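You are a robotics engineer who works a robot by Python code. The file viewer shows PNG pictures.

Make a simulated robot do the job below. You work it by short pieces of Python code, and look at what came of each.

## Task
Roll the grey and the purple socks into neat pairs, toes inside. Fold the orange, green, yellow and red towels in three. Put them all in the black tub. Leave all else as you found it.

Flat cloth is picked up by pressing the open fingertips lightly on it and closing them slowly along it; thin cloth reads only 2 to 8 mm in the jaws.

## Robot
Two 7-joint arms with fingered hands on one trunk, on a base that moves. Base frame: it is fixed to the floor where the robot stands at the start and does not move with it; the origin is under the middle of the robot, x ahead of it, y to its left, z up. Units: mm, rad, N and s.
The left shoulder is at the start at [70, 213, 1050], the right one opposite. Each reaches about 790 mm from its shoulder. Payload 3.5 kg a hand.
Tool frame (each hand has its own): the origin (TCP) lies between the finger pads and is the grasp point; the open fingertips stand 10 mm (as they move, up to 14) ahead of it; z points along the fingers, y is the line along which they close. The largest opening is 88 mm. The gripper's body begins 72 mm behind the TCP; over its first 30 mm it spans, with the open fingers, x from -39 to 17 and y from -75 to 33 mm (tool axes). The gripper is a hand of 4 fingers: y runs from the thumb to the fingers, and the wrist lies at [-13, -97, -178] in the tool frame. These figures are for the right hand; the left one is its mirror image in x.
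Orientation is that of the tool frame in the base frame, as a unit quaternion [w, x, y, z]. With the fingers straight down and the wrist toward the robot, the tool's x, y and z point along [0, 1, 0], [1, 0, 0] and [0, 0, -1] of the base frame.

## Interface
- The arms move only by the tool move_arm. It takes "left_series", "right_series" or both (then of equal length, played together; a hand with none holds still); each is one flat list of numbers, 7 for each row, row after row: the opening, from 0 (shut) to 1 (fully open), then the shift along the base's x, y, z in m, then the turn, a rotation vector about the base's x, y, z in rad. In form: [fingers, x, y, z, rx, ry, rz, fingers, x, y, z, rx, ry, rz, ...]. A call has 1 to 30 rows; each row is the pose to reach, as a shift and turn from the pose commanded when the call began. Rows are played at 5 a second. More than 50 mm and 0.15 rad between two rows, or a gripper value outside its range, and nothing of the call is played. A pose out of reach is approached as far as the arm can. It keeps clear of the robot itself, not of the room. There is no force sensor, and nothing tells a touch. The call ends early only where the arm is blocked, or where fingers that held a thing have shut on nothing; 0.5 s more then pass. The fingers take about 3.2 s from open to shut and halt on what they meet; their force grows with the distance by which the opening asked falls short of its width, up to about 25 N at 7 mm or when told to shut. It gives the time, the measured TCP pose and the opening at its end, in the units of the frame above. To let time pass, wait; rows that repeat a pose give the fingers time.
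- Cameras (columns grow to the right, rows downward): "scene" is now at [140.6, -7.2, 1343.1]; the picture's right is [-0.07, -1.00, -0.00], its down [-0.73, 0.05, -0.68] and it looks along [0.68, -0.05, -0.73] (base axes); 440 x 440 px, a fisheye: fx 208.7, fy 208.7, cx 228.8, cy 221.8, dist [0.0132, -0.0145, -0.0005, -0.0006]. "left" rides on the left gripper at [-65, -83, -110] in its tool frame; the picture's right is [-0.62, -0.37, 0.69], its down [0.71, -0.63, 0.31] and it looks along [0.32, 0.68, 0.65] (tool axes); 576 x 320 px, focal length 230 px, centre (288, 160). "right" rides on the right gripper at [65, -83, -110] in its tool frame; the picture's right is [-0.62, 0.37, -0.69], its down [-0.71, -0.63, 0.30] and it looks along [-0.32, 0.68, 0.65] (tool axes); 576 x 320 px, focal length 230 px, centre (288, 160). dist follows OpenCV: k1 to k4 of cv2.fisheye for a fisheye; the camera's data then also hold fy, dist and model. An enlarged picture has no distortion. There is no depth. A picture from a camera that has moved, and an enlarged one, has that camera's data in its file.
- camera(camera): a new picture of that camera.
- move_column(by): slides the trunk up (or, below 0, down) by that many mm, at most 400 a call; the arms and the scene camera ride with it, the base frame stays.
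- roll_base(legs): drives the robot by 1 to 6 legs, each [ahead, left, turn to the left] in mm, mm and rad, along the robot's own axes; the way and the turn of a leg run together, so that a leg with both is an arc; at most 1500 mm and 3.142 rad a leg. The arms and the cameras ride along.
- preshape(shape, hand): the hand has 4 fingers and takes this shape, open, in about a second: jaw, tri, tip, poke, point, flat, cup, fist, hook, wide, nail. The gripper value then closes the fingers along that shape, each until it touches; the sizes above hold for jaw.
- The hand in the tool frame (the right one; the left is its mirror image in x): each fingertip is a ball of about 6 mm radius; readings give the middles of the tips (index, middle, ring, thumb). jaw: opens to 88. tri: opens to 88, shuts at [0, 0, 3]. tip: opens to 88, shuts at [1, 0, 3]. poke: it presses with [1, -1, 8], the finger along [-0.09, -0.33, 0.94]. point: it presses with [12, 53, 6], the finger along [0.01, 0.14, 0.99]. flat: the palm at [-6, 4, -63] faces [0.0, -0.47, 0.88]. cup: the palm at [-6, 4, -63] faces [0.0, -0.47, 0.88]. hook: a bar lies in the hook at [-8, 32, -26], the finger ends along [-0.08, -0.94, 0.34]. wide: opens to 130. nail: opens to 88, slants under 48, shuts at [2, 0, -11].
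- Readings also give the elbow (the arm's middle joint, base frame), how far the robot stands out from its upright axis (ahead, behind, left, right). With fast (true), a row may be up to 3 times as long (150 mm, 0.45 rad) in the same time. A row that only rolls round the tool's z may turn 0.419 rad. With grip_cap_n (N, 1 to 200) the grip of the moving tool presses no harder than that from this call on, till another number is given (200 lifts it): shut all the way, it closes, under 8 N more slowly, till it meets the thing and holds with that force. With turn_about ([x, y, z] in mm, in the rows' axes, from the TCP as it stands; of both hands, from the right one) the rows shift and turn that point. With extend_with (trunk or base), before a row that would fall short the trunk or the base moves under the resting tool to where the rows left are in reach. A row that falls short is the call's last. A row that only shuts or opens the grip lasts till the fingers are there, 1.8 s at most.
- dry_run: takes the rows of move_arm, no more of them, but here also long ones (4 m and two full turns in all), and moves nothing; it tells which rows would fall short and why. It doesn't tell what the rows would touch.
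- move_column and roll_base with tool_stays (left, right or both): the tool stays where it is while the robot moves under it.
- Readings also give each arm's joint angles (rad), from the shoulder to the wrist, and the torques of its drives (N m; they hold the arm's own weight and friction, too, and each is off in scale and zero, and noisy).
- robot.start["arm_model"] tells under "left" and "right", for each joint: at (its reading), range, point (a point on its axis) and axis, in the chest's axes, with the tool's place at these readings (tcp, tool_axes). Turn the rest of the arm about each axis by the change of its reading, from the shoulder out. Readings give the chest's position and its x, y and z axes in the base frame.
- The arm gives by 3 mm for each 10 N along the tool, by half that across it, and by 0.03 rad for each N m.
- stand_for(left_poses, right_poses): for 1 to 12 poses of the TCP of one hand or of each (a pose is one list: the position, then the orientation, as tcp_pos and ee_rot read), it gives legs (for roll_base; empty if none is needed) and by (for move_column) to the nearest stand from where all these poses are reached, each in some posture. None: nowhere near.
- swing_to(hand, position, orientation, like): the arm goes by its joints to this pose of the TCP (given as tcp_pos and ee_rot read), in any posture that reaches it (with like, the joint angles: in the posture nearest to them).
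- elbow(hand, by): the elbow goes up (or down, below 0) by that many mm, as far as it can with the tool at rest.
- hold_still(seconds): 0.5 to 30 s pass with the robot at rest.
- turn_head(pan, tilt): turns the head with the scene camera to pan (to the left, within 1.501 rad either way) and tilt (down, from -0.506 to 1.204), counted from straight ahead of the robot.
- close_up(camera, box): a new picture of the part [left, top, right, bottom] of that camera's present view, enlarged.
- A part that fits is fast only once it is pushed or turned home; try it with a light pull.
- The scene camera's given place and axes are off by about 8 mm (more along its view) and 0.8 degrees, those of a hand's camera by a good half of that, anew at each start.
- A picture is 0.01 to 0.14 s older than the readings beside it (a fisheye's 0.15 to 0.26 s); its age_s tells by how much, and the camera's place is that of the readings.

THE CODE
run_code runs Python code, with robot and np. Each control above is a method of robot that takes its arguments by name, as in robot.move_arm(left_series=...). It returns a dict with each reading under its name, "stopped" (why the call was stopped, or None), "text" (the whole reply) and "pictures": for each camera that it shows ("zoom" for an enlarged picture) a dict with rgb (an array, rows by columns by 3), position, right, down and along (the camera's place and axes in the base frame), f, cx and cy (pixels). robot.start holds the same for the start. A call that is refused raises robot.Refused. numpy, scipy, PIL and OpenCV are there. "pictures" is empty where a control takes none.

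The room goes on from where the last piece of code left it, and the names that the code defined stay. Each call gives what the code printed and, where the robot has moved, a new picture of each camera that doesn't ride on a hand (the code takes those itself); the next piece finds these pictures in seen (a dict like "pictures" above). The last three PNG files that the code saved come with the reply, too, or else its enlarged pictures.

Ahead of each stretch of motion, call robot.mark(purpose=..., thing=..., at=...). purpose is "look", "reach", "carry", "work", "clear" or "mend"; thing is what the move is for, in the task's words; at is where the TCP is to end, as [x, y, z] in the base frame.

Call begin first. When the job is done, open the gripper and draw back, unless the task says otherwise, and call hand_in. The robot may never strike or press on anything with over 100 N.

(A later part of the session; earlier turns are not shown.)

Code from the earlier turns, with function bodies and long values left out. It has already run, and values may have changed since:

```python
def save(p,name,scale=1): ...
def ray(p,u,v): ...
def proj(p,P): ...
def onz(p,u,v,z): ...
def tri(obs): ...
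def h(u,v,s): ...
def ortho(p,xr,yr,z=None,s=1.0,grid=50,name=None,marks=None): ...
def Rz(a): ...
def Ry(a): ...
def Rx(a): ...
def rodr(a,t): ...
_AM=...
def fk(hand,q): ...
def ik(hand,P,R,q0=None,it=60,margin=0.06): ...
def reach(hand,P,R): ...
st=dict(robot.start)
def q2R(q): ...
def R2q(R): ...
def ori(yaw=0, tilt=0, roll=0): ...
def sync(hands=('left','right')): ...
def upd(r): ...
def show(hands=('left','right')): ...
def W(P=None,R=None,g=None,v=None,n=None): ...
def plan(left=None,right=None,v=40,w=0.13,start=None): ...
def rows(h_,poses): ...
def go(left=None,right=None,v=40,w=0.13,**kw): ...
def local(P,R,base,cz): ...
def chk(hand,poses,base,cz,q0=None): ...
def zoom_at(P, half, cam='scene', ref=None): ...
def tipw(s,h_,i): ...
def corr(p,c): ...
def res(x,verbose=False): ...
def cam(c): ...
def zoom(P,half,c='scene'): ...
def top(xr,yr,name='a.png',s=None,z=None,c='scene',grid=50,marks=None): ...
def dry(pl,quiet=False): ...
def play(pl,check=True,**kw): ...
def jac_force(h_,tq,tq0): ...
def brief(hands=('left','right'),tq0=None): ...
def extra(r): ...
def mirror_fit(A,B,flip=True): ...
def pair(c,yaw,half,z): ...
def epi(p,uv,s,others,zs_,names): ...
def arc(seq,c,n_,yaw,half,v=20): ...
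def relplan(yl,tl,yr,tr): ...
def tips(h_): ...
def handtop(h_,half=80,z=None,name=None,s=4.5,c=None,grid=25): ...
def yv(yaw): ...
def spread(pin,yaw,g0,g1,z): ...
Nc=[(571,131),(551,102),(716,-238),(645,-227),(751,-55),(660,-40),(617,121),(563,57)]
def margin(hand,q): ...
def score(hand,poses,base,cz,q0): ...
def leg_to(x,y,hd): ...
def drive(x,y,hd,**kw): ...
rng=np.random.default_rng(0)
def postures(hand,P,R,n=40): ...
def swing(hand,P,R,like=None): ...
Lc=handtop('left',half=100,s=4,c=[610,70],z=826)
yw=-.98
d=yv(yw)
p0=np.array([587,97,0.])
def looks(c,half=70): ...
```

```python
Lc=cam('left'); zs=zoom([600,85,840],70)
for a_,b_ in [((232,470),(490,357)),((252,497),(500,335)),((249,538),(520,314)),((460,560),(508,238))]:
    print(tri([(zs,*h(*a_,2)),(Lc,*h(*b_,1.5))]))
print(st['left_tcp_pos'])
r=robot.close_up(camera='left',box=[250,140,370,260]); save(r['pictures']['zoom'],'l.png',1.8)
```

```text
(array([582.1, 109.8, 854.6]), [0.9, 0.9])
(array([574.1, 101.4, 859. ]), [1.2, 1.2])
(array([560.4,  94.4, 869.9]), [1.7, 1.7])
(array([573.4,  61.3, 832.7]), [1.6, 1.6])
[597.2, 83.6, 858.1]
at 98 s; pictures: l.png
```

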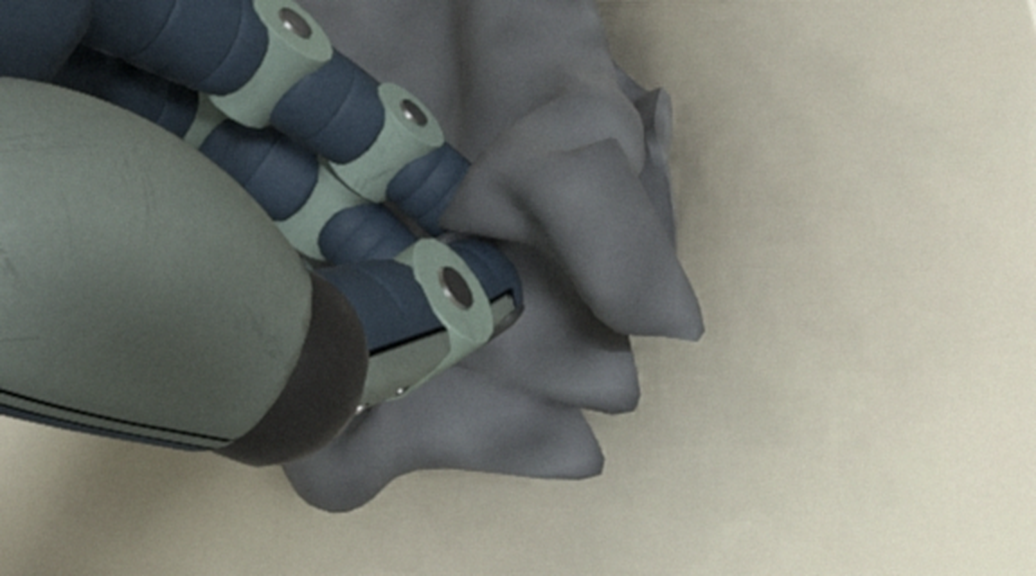

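```python
go(left=[W(p0+d*42+[0,0,866],ori(yw,-.6),v=12),W(p0+d*70+[0,0,860],ori(yw,-.9),v=12),W(p0+d*84+[0,0,848],ori(yw,-1.05),v=10)]); brief(['left'])
looks([640,30,840],90)
```

```text
left cmd z 848.0 err [ 0.1 -0.5  0.8] w 4.0 tips z [ 3.2  2.7 -0.2  1. ] y [ 8.1  6.6  1.9 -5. ]
at 100 s; pictures: scene, l.png, a.png
```

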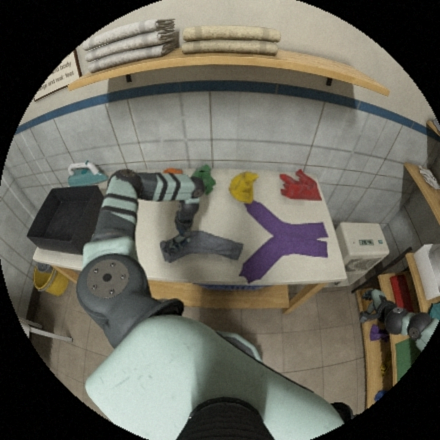

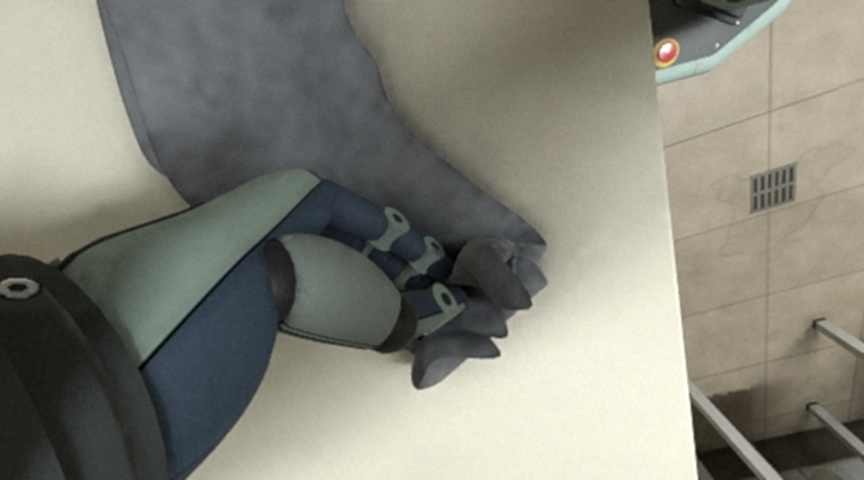

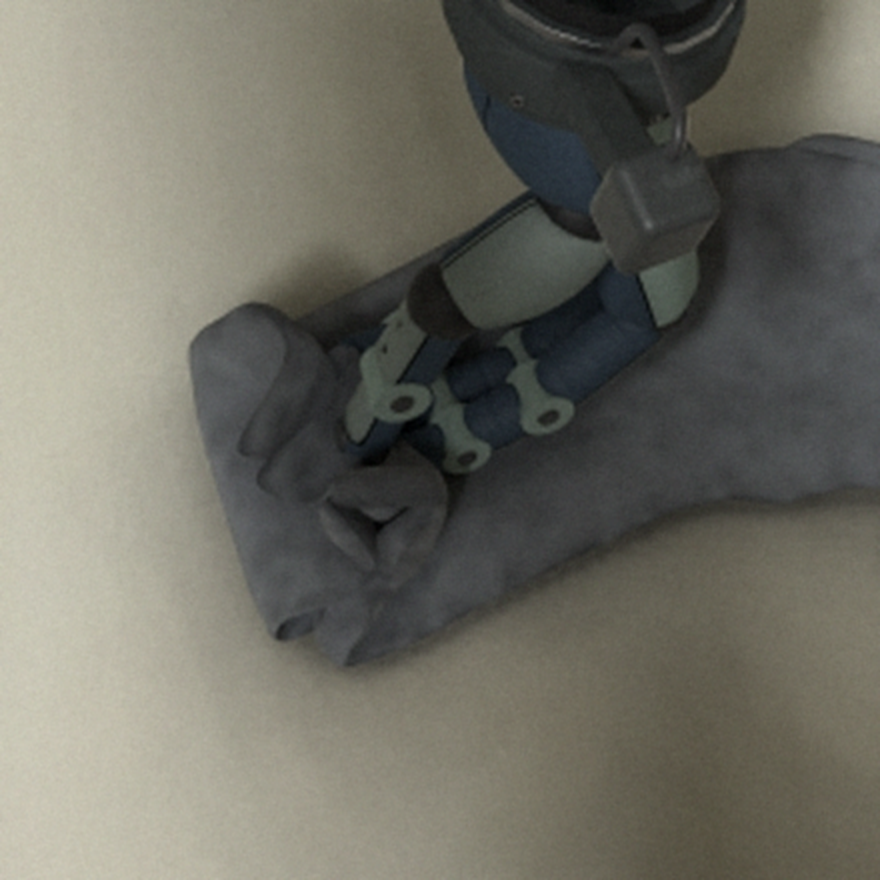

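```python
go(left=[W(p0+d*94+[0,0,846],ori(yw,-1.05),v=8),W(p0+d*97+[0,0,853],g=.2,n=3),W(p0+d*122+[0,0,870],ori(yw,-.95),g=.25,v=15),W(p0+d*80+[0,0,905],ori(yw,0),g=.6,v=25)]); brief(['left'])
looks([630,45,835],80)
```

```text
left cmd z 905.0 err [-1.   0.  -0.4] w 50.4 tips z [ 3.3  2.4 -0.2  1.4] y [ 32.6  32.   32.2 -33.2]
at 105 s; pictures: scene, l.png, a.png
```

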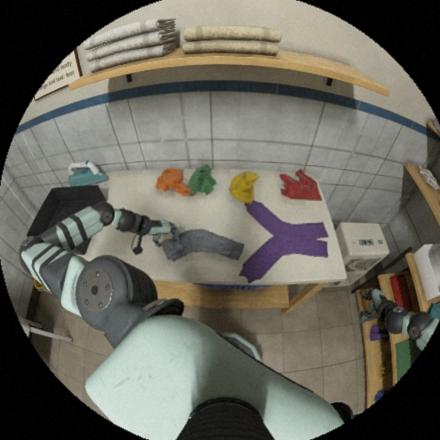

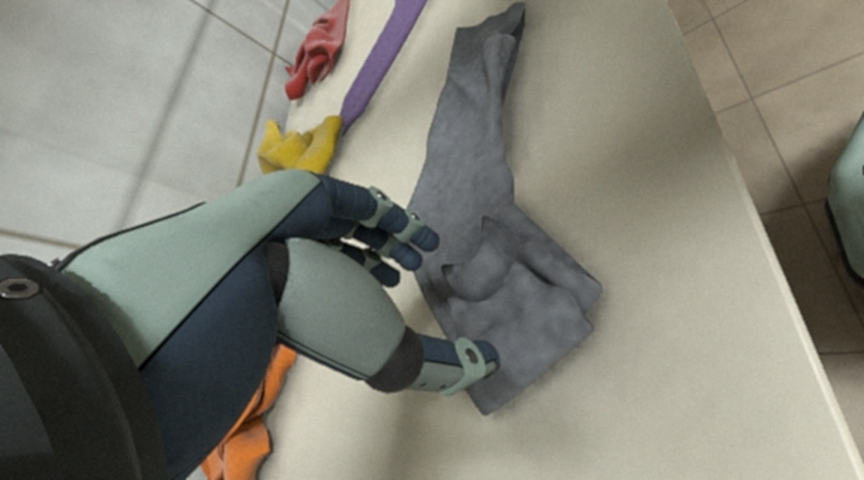

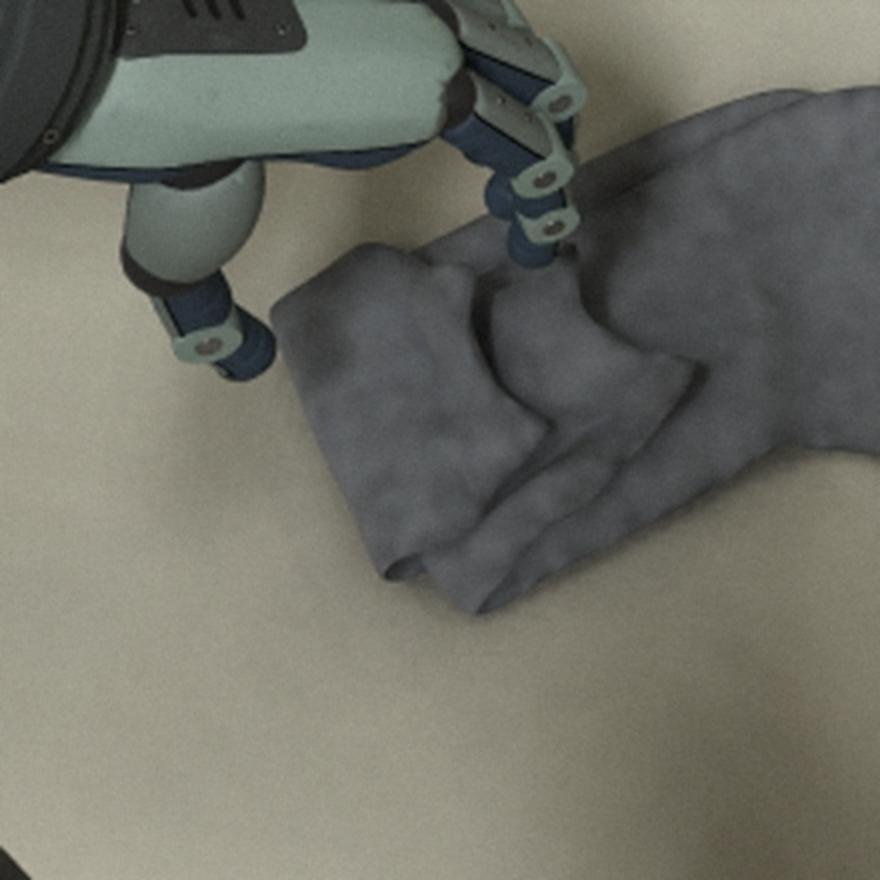

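```python
top((540,760),(-130,110),z=832,grid=25); handtop('left',half=110,s=4,c=[650,-10],z=832)
Lc=cam('left'); zs=zoom([630,45,835],80)
for a_,b_ in [((272,312),(487,415)),((387,578),(592,327)),((480,612),(600,290)),((700,368),(487,218)),((568,248),(443,266)),((549,427),(513,262))]:
    print(tri([(zs,*h(*a_,2)),(Lc,*h(*b_,1.5))]))
```

```text
(array([659.2,  79.7, 838.8]), [0.1, 0.1])
(array([596.2,  37.9, 833.6]), [2.4, 2.4])
(array([593.3,  17.8, 823. ]), [2.2, 2.2])
(array([642.8, -29.4, 853.2]), [1.0, 1.0])
(array([662. ,   2.1, 872.1]), [0.5, 0.5])
(array([625.9,   2.8, 853.9]), [1.7, 1.7])
at 105 s; pictures: a.png, l.png
```

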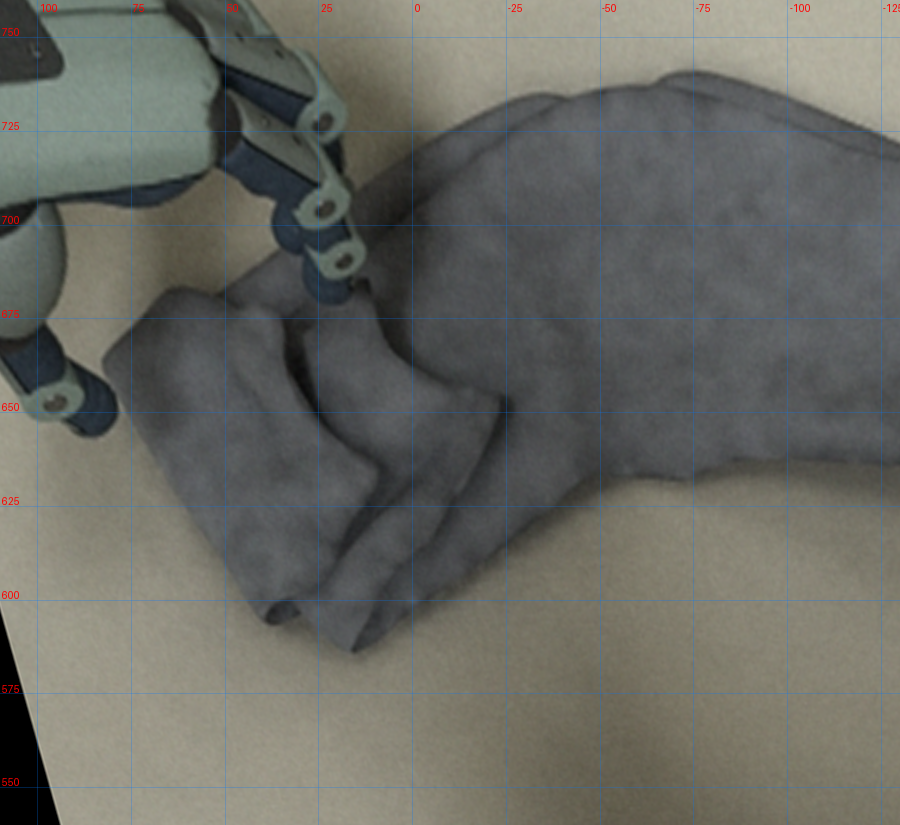

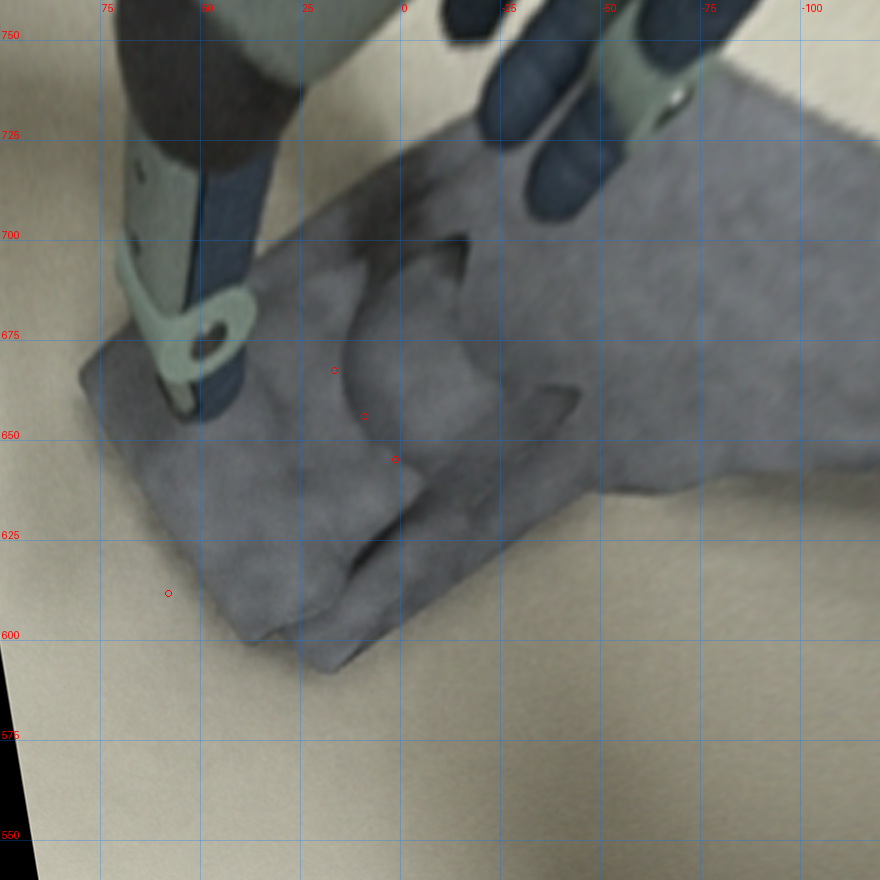

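```python
def byfinger(B,yaw,s,z,t,gap,lat=-4,**kw):
    R=ori(yaw,t); tip=np.r_[B,0]+yv(yaw)*s+np.array([0,0,z])+ori(yaw)[:,0]*lat
    return W(tip-R@np.array([0,gap/2+6,3]),R,gap/88,**kw)
def bythumb(B,yaw,s,z,t,gap,lat=-4,**kw):
    R=ori(yaw,t); tip=np.r_[B,0]+yv(yaw)*s+np.array([0,0,z])+ori(yaw)[:,0]*lat
    return W(tip-R@np.array([0,-gap/2-6,2]),R,gap/88,**kw)
B=np.array([628,59.]); yw=-1.0
go(left=[bythumb(B,yw,-14,862,.3,66,v=20),bythumb(B,yw,-12,828,.25,64,v=10),byfinger(B,yw,52,838,.1,44,n=5),byfinger(B,yw,48,836,-.15,34,n=3)],grip_cap_n=8); brief(['left'])
looks([640,30,835],80)
```

```text
left cmd z 842.4 err [-0.1 -0.4  0.2] w 33.6 tips z [2.8 3.1 0.2 2. ] y [ 22.   23.5  21.2 -21. ]
at 109 s; pictures: scene, l.png, a.png
```

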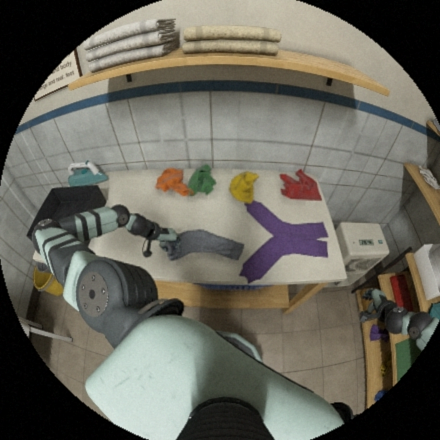

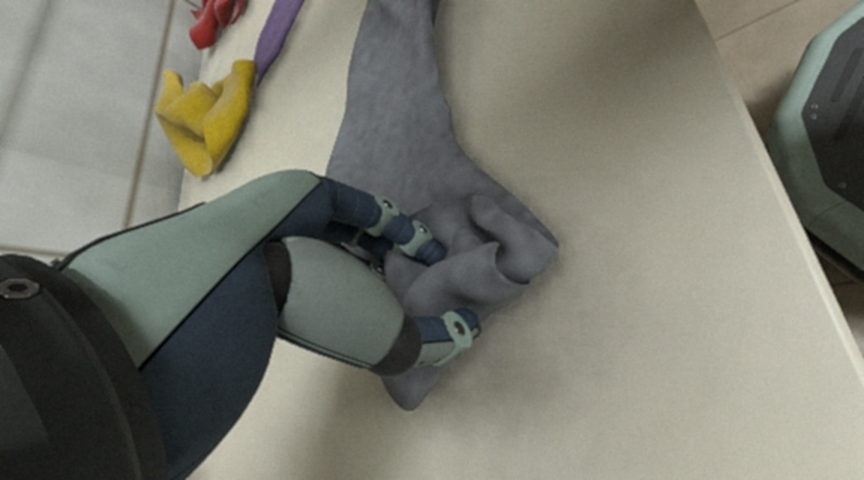

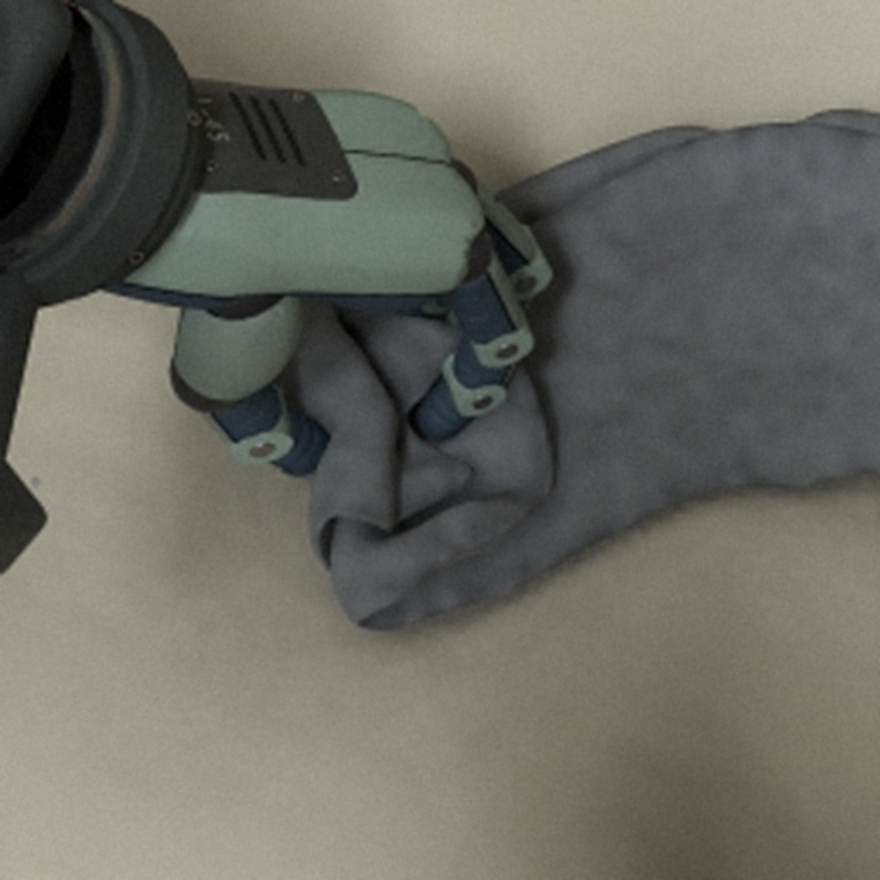

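```python
go(left=[byfinger(B,yw,50,838,-.55,22,n=3),byfinger(B,yw-.05,62,843,-.95,16,n=3),byfinger(B,yw-.08,84,838,-1.1,16,v=8)]); brief(['left'])
looks([655,10,835],80)
```

```text
left cmd z 851.8 err [-0.6 -1.1 -0.5] w 11.2 tips z [ 4.1  2.9 -0.5  1. ] y [ 10.2  11.5   7.  -11.7]
at 112 s; pictures: scene, l.png, a.png
```

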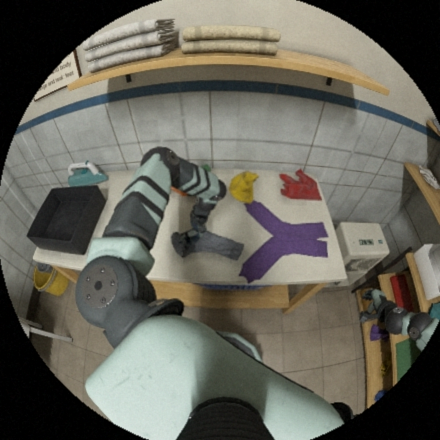

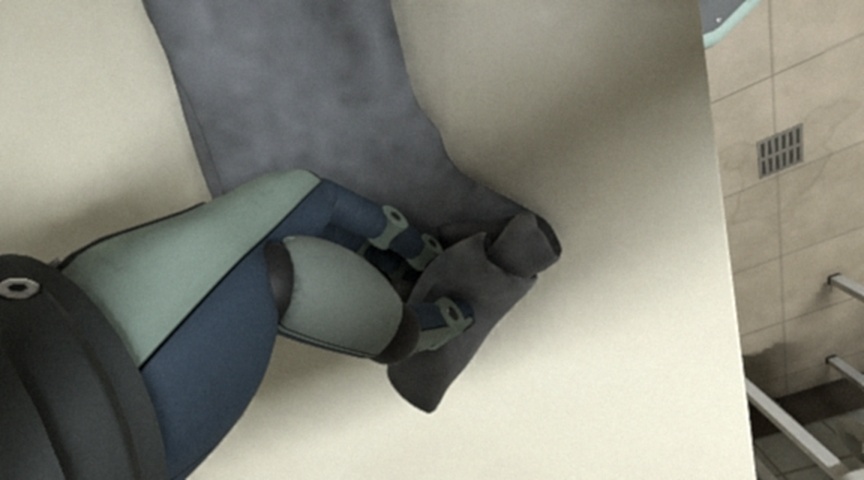

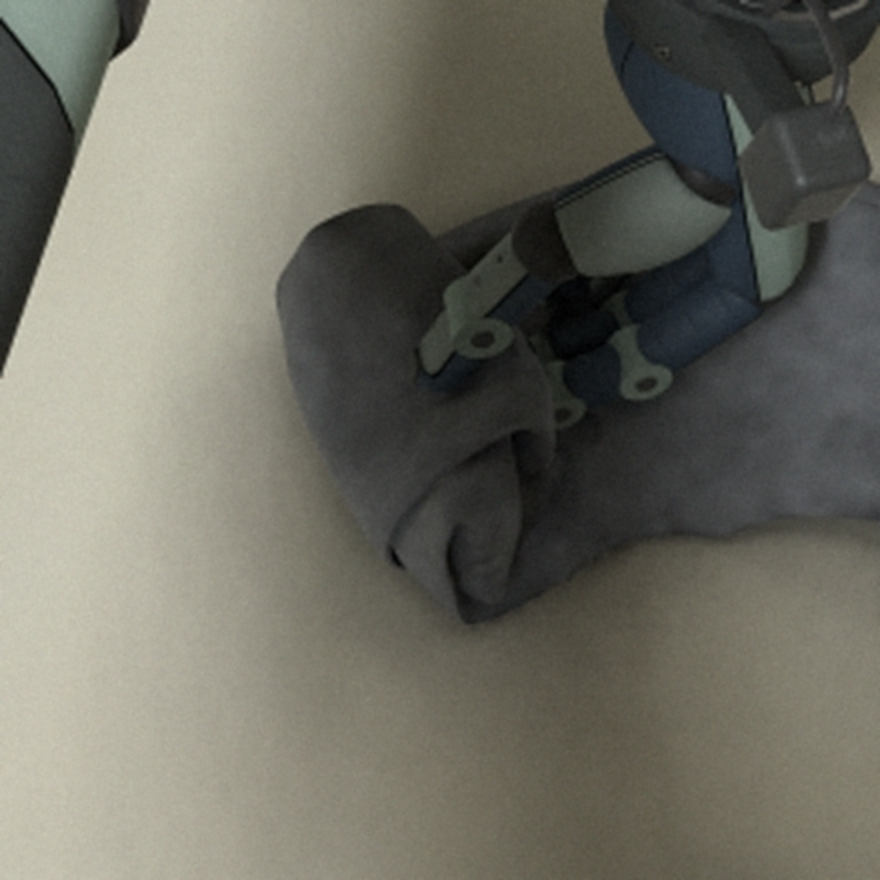

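```python
go(left=[byfinger(B,yw-.08,88,837,-1.1,30,n=3),byfinger(B,yw-.08,112,840,-1.0,34,v=12),byfinger(B,yw-.15,112,900,0,62,v=25)]); brief(['left'])
looks([655,0,835],80); top((560,780),(-150,90),z=835,grid=25,name='b.png');
```

```text
left cmd z 903.0 err [ 0.  -0.4 -0.9] w 60.0 tips z [2.4 3.3 1.  2.1] y [ 37.   37.   35.8 -37.2]
at 115 s; pictures: scene, l.png, a.png, b.png
```

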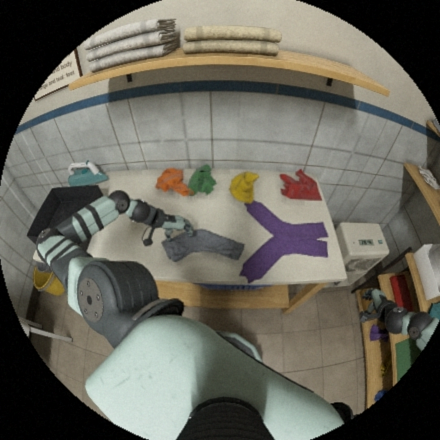

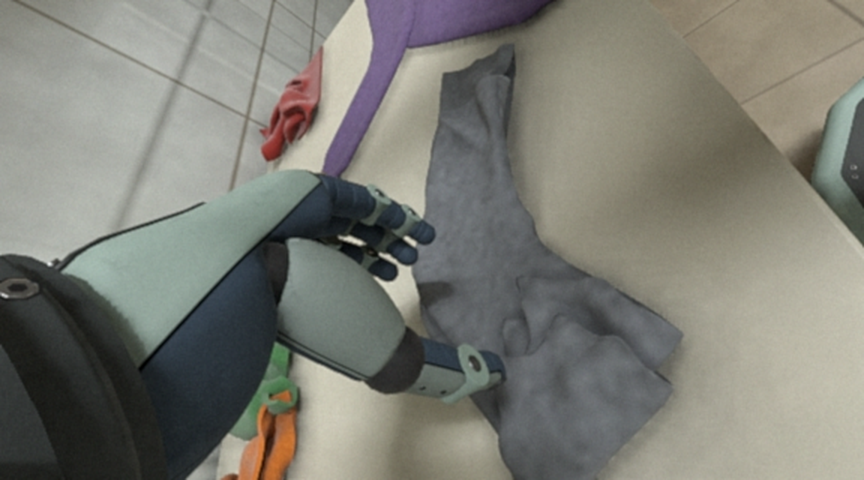

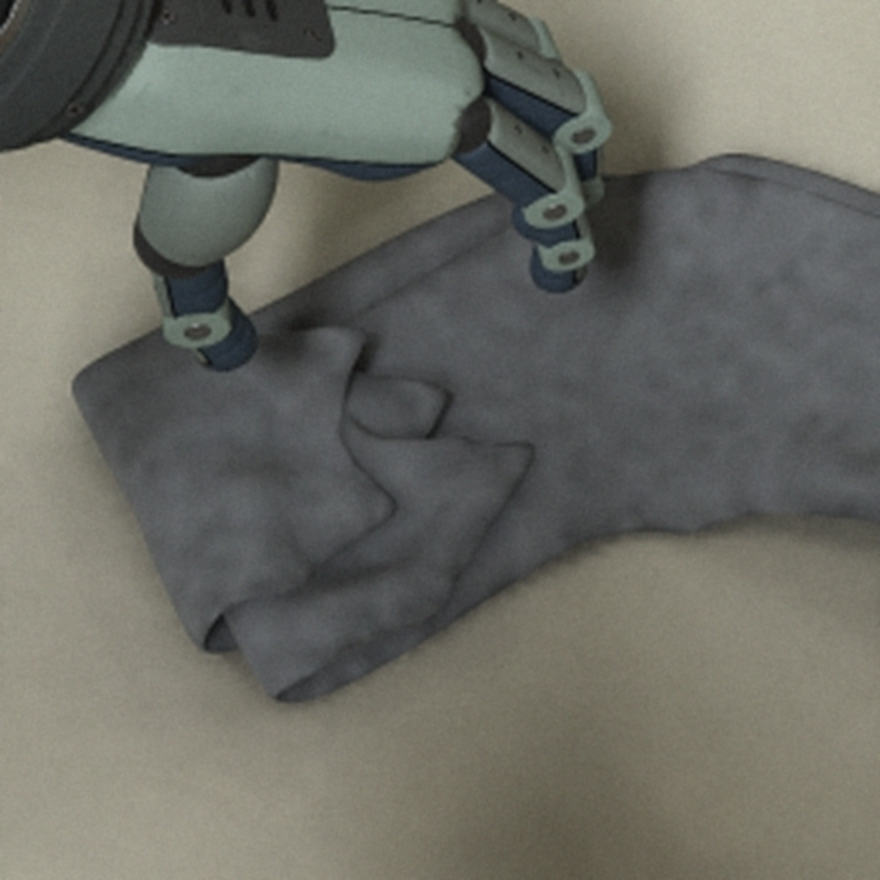

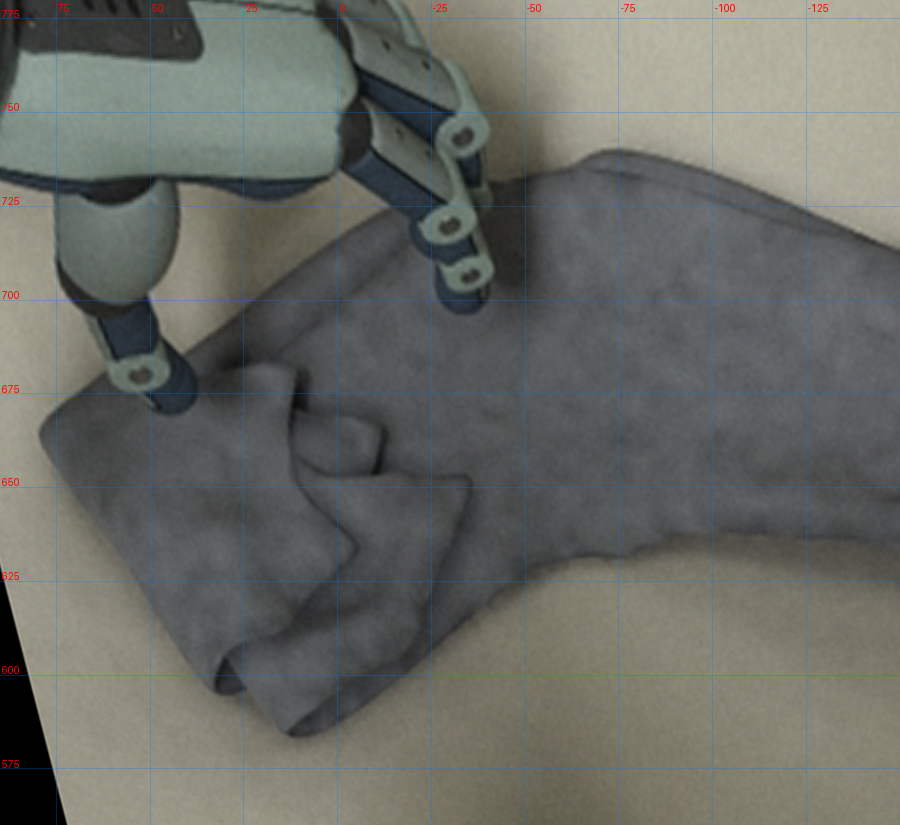

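```python
B=np.array([630,55.]); yw=-1.0
robot.mark(purpose='work',thing='grey socks',at=[670,-10,850])
go(left=[bythumb(B,yw,-13,868,.1,76,v=22),bythumb(B,yw,-13,828,.08,74,v=12),byfinger(B,yw,47,835,.1,40,n=6)]); brief(['left'])
looks([645,25,835],70)
```

```text
left cmd z 835.4 err [ 0.6 -0.6  0.3] w 40.0 tips z [2.1 3.2 0.4 3.2] y [ 26.   25.8  25.7 -26.8]
at 119 s; pictures: scene, l.png, a.png
```

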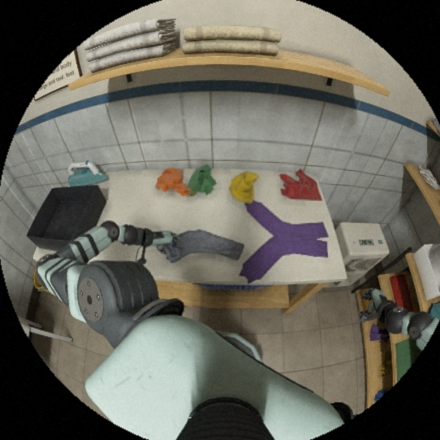

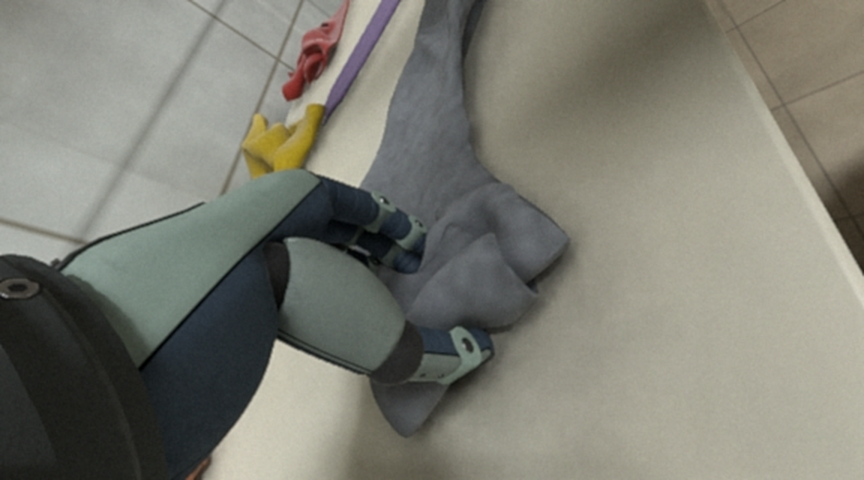

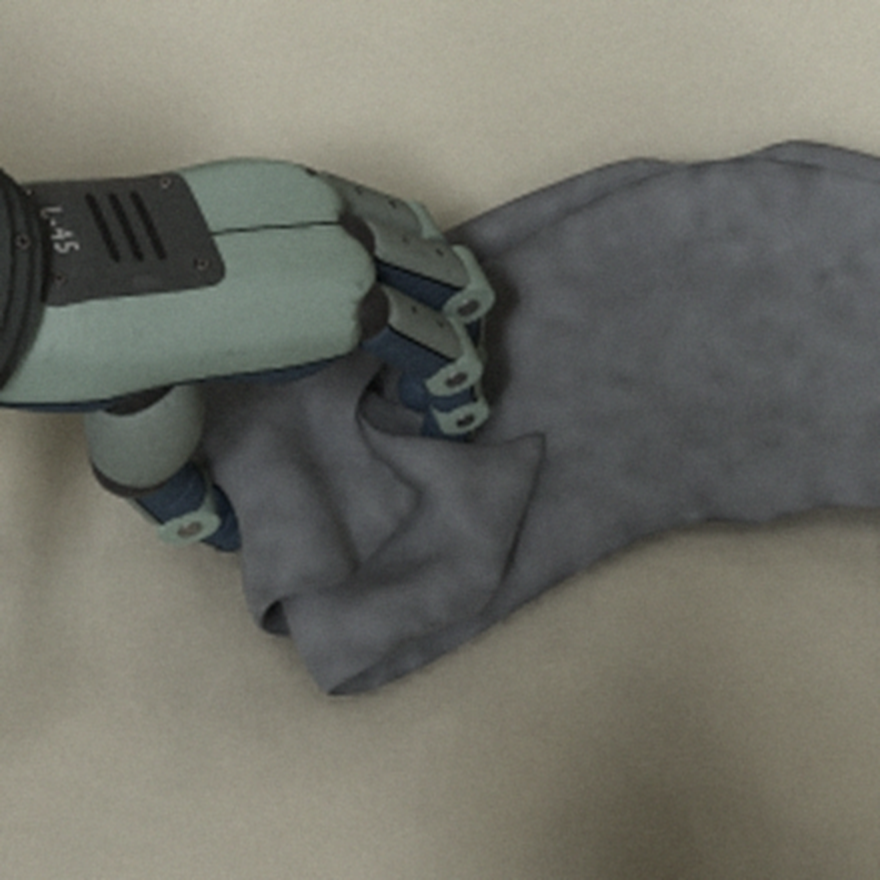

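```python
go(left=[byfinger(B,yw,46,838,-.1,26,n=3),byfinger(B,yw-.03,54,840,-.6,20,n=3),byfinger(B,yw-.08,74,839,-1.1,18,v=8)]); brief(['left'])
looks([655,10,835],70)
```

```text
left cmd z 853.7 err [-0.3 -0.8  0.4] w 17.1 tips z [3.8 3.2 0.8 3.3] y [ 15.4  15.4  14.7 -15.6]
at 122 s; pictures: scene, l.png, a.png
```

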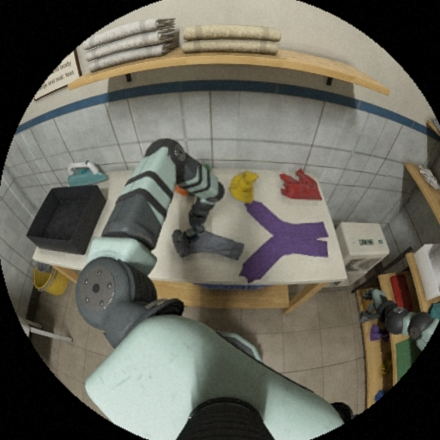

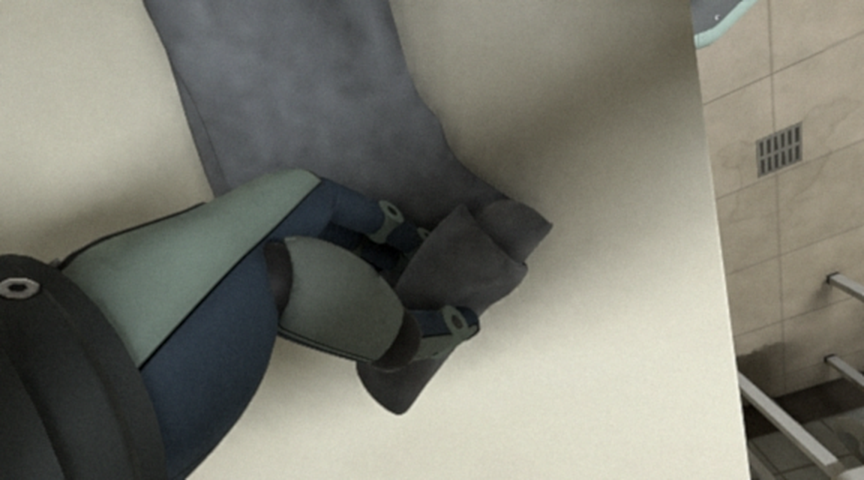

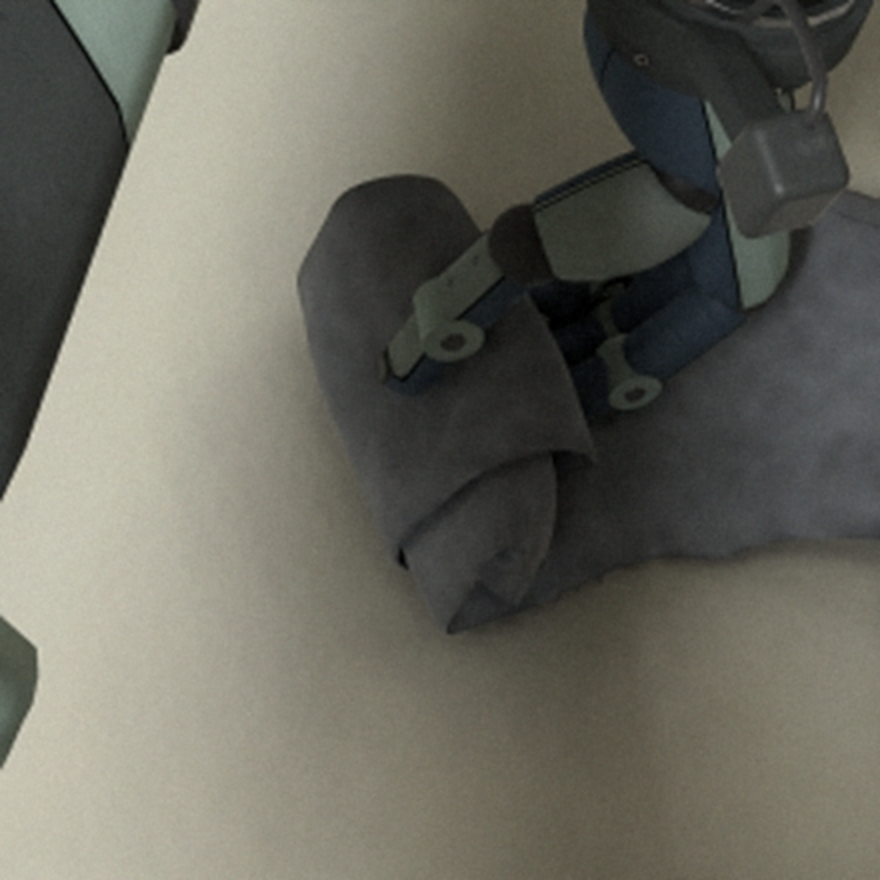

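```python
go(left=[bythumb(B,yw-.1,70,861,-.75,28,n=3),bythumb(B,yw-.12,86,853,-.45,30,n=3),bythumb(B,yw-.15,100,848,-.1,24,n=3)]); brief(['left'])
looks([670,-10,835],70)
```

```text
left cmd z 848.2 err [0.5 0.3 0.5] w 22.6 tips z [ 2.2  2.5  0.5 -0.1] y [12.2 19.1 15.2 -8.8]
at 125 s; pictures: scene, l.png, a.png
```

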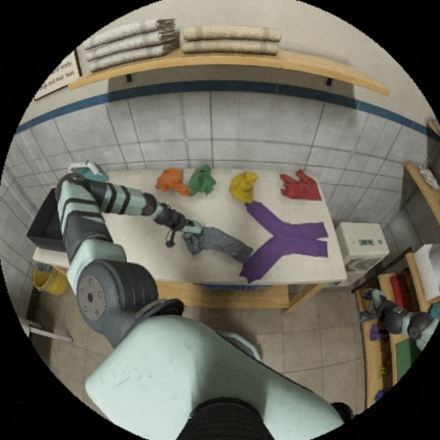

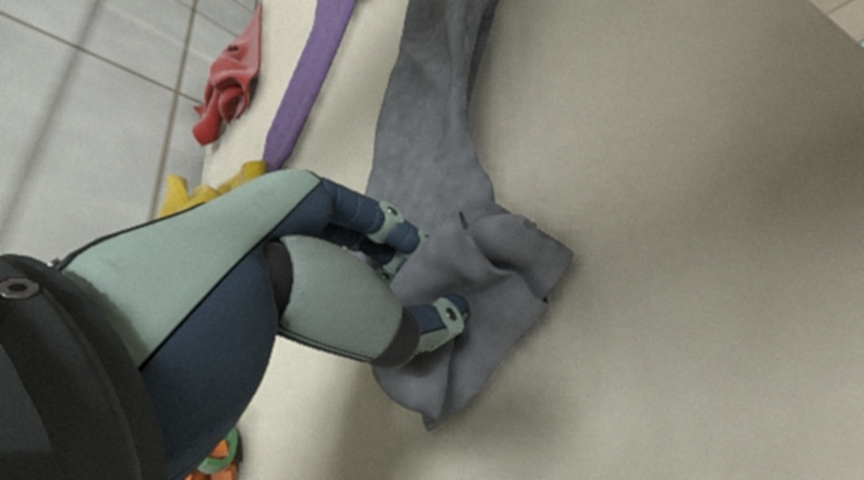

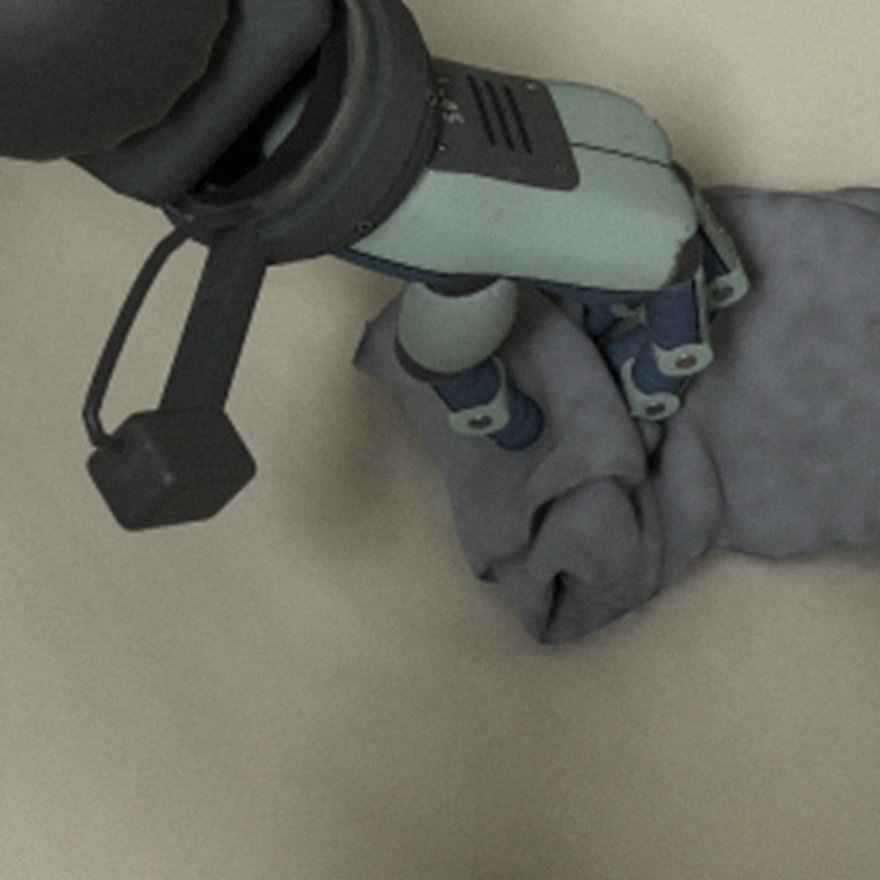

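```python
print(np.round(tips('left')))
top((520,800),(-300,60),z=828,grid=25,name='b.png',marks=tips('left'));
r=robot.close_up(camera='left',box=[230,120,400,300]); save(r['pictures']['zoom'],'l.png',1.8)
```

```text
[[676. -67. 845.]
 [691. -67. 844.]
 [703. -58. 847.]
 [671. -46. 850.]]
at 125 s; pictures: b.png, l.png
```

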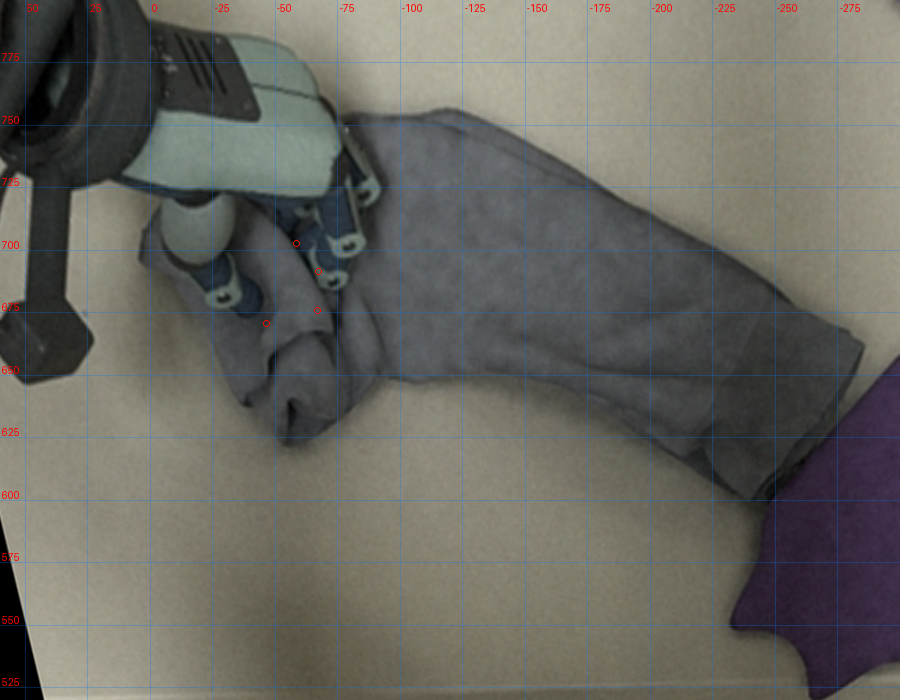

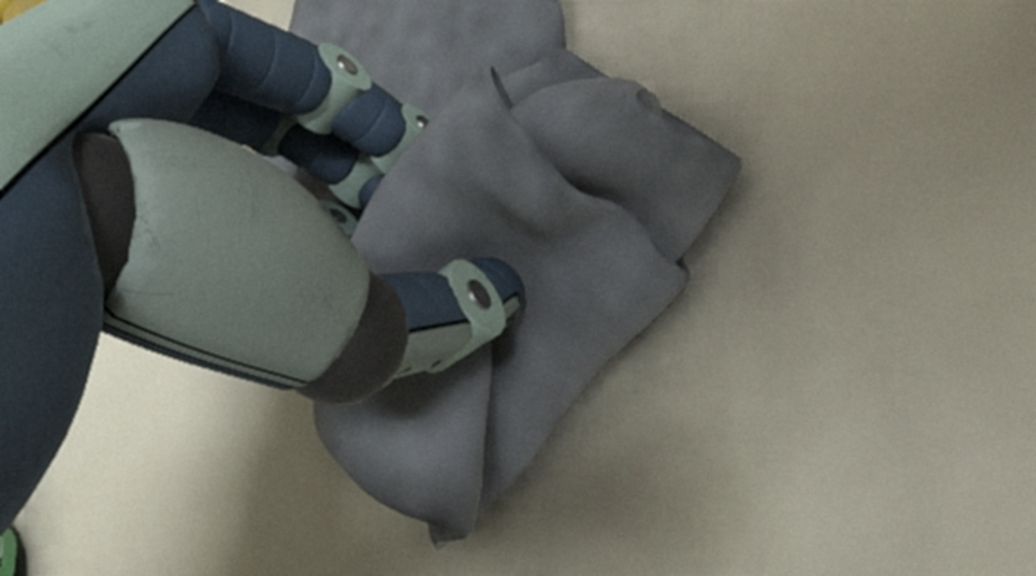

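```python
PIN=np.array([648,-225.])
for yy in (1.14,.8):
    o=postures('right',[*PIN,835],ori(yy)); print(yy,len(o))
    for m,q,el in o[:3]: print('  ',round(m,2),q.round(2),el.round())
pl=plan(right=[W([560,-400,930],ori(.5),.5),W([*(PIN+[-8,-15]),880],ori(1.1),.5),W([*PIN,831],ori(1.14),.5,v=12)])
dry(pl); show()
```

```text
1.14 0
0.8 0
DRY: right hand would fall short: row 15, 16, 17, 18 (row 15: joint 2 at its end (1 is at the shoulder); short by 11.0 mm and 0.0 rad; the last pose is in reach with the trunk moved by -150.0 mm; with extend_with the robot looks for a place from which the rows are in reach)
left tcp [675.1 -54.1 848.7] err [0.5 0.3 0.5] rot err [-0.001 -0.005 -0.003] w 22.6 
   q [2.054, 1.44, 0.3, 1.854, 0.255, 0.0, -1.852] tq [5.63, -5.84, 4.48, 1.2, -0.85, -0.02, 0.07]
right tcp [ 394.7 -647.6  931. ] err [1.2 2.  0.9] rot err [-0.003  0.001  0.   ] w 43.0 
   q [1.944, 1.03, 0.663, 2.061, 0.426, 0.483, -1.014] tq [9.09, -2.75, 4.05, 0.44, -0.53, 0.14, -0.05]
t 124.5 base [152.8, -170.2, -0.6] chest [151.3, -170.1, 1259.1] stopped None
at 125 s; pictures: scene
```

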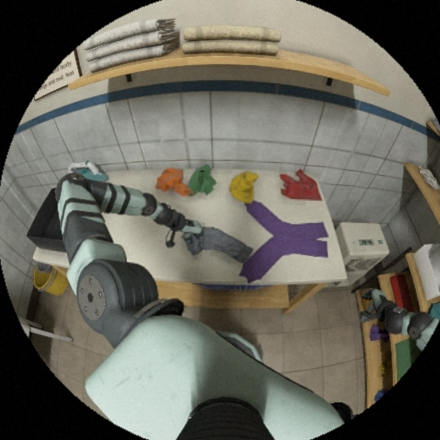

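```python
for yy,t in [(1.14,.3),(1.14,.45),(.8,.3),(.8,.45),(.5,.3)]:
    pl=plan(right=[W([560,-400,930],ori(.4,.2),.2),W([*(PIN+[-8,-15]),880],ori(yy,t),.1),W([*PIN,831],ori(yy,t),.1,v=12)])
    print(yy,t,end=' '); dry(pl)
```

```text
1.14 0.3 DRY: every row is in reach
1.14 0.45 DRY: right hand would fall short: row 19 (row 19: the arm would meet the robot's body; short by 4.0 mm and 0.0 rad; the last pose is in reach with the trunk moved by -100.0 mm; with extend_with the robot looks for a place from which the rows are in reach)
0.8 0.3 DRY: every row is in reach
0.8 0.45 DRY: every row is in reach
0.5 0.3 DRY: every row is in reach
at 125 s; pictures: scene
```

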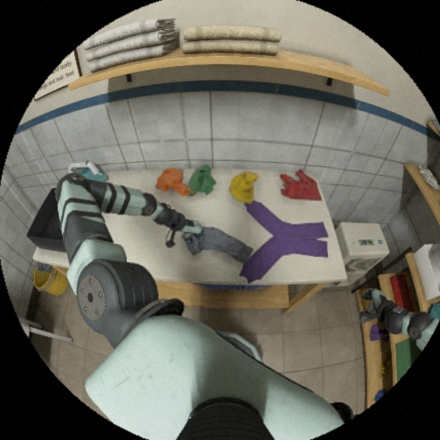

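```python
PIN=np.array([641,-243.])
for yy,t in [(1.0,.18),(1.0,.24),(1.0,.3)]:
    pl=plan(right=[W([560,-400,930],ori(.4,.2),.2),W([*(PIN+[-6,-12]),875],ori(yy,t),.04),W([*PIN,830],ori(yy,t),.04,v=12)])
    if dry(pl): break
robot.mark(purpose='reach',thing='cuffs of the grey socks',at=[*PIN,830])
play(pl,grip_cap_n=8); brief()
save(cam('right'),'r.png',1.5); save(zoom([670,-120,835],(90,150)),'a.png',2)
```

```text
DRY: every row is in reach
left cmd z 848.2 err [ 0.8 -0.1  0. ] w 17.8 tips z [3.5 2.7 1.  1.7] y [ 13.9  16.    9.4 -14.4] 
right cmd z 830.0 err [1.9 1.9 0.8] w 3.1 tips z [ 2.9  1.4 -0.3  0.1] y [ 5.   5.3  3.1 -2.6]
at 129 s; pictures: scene, r.png, a.png
```

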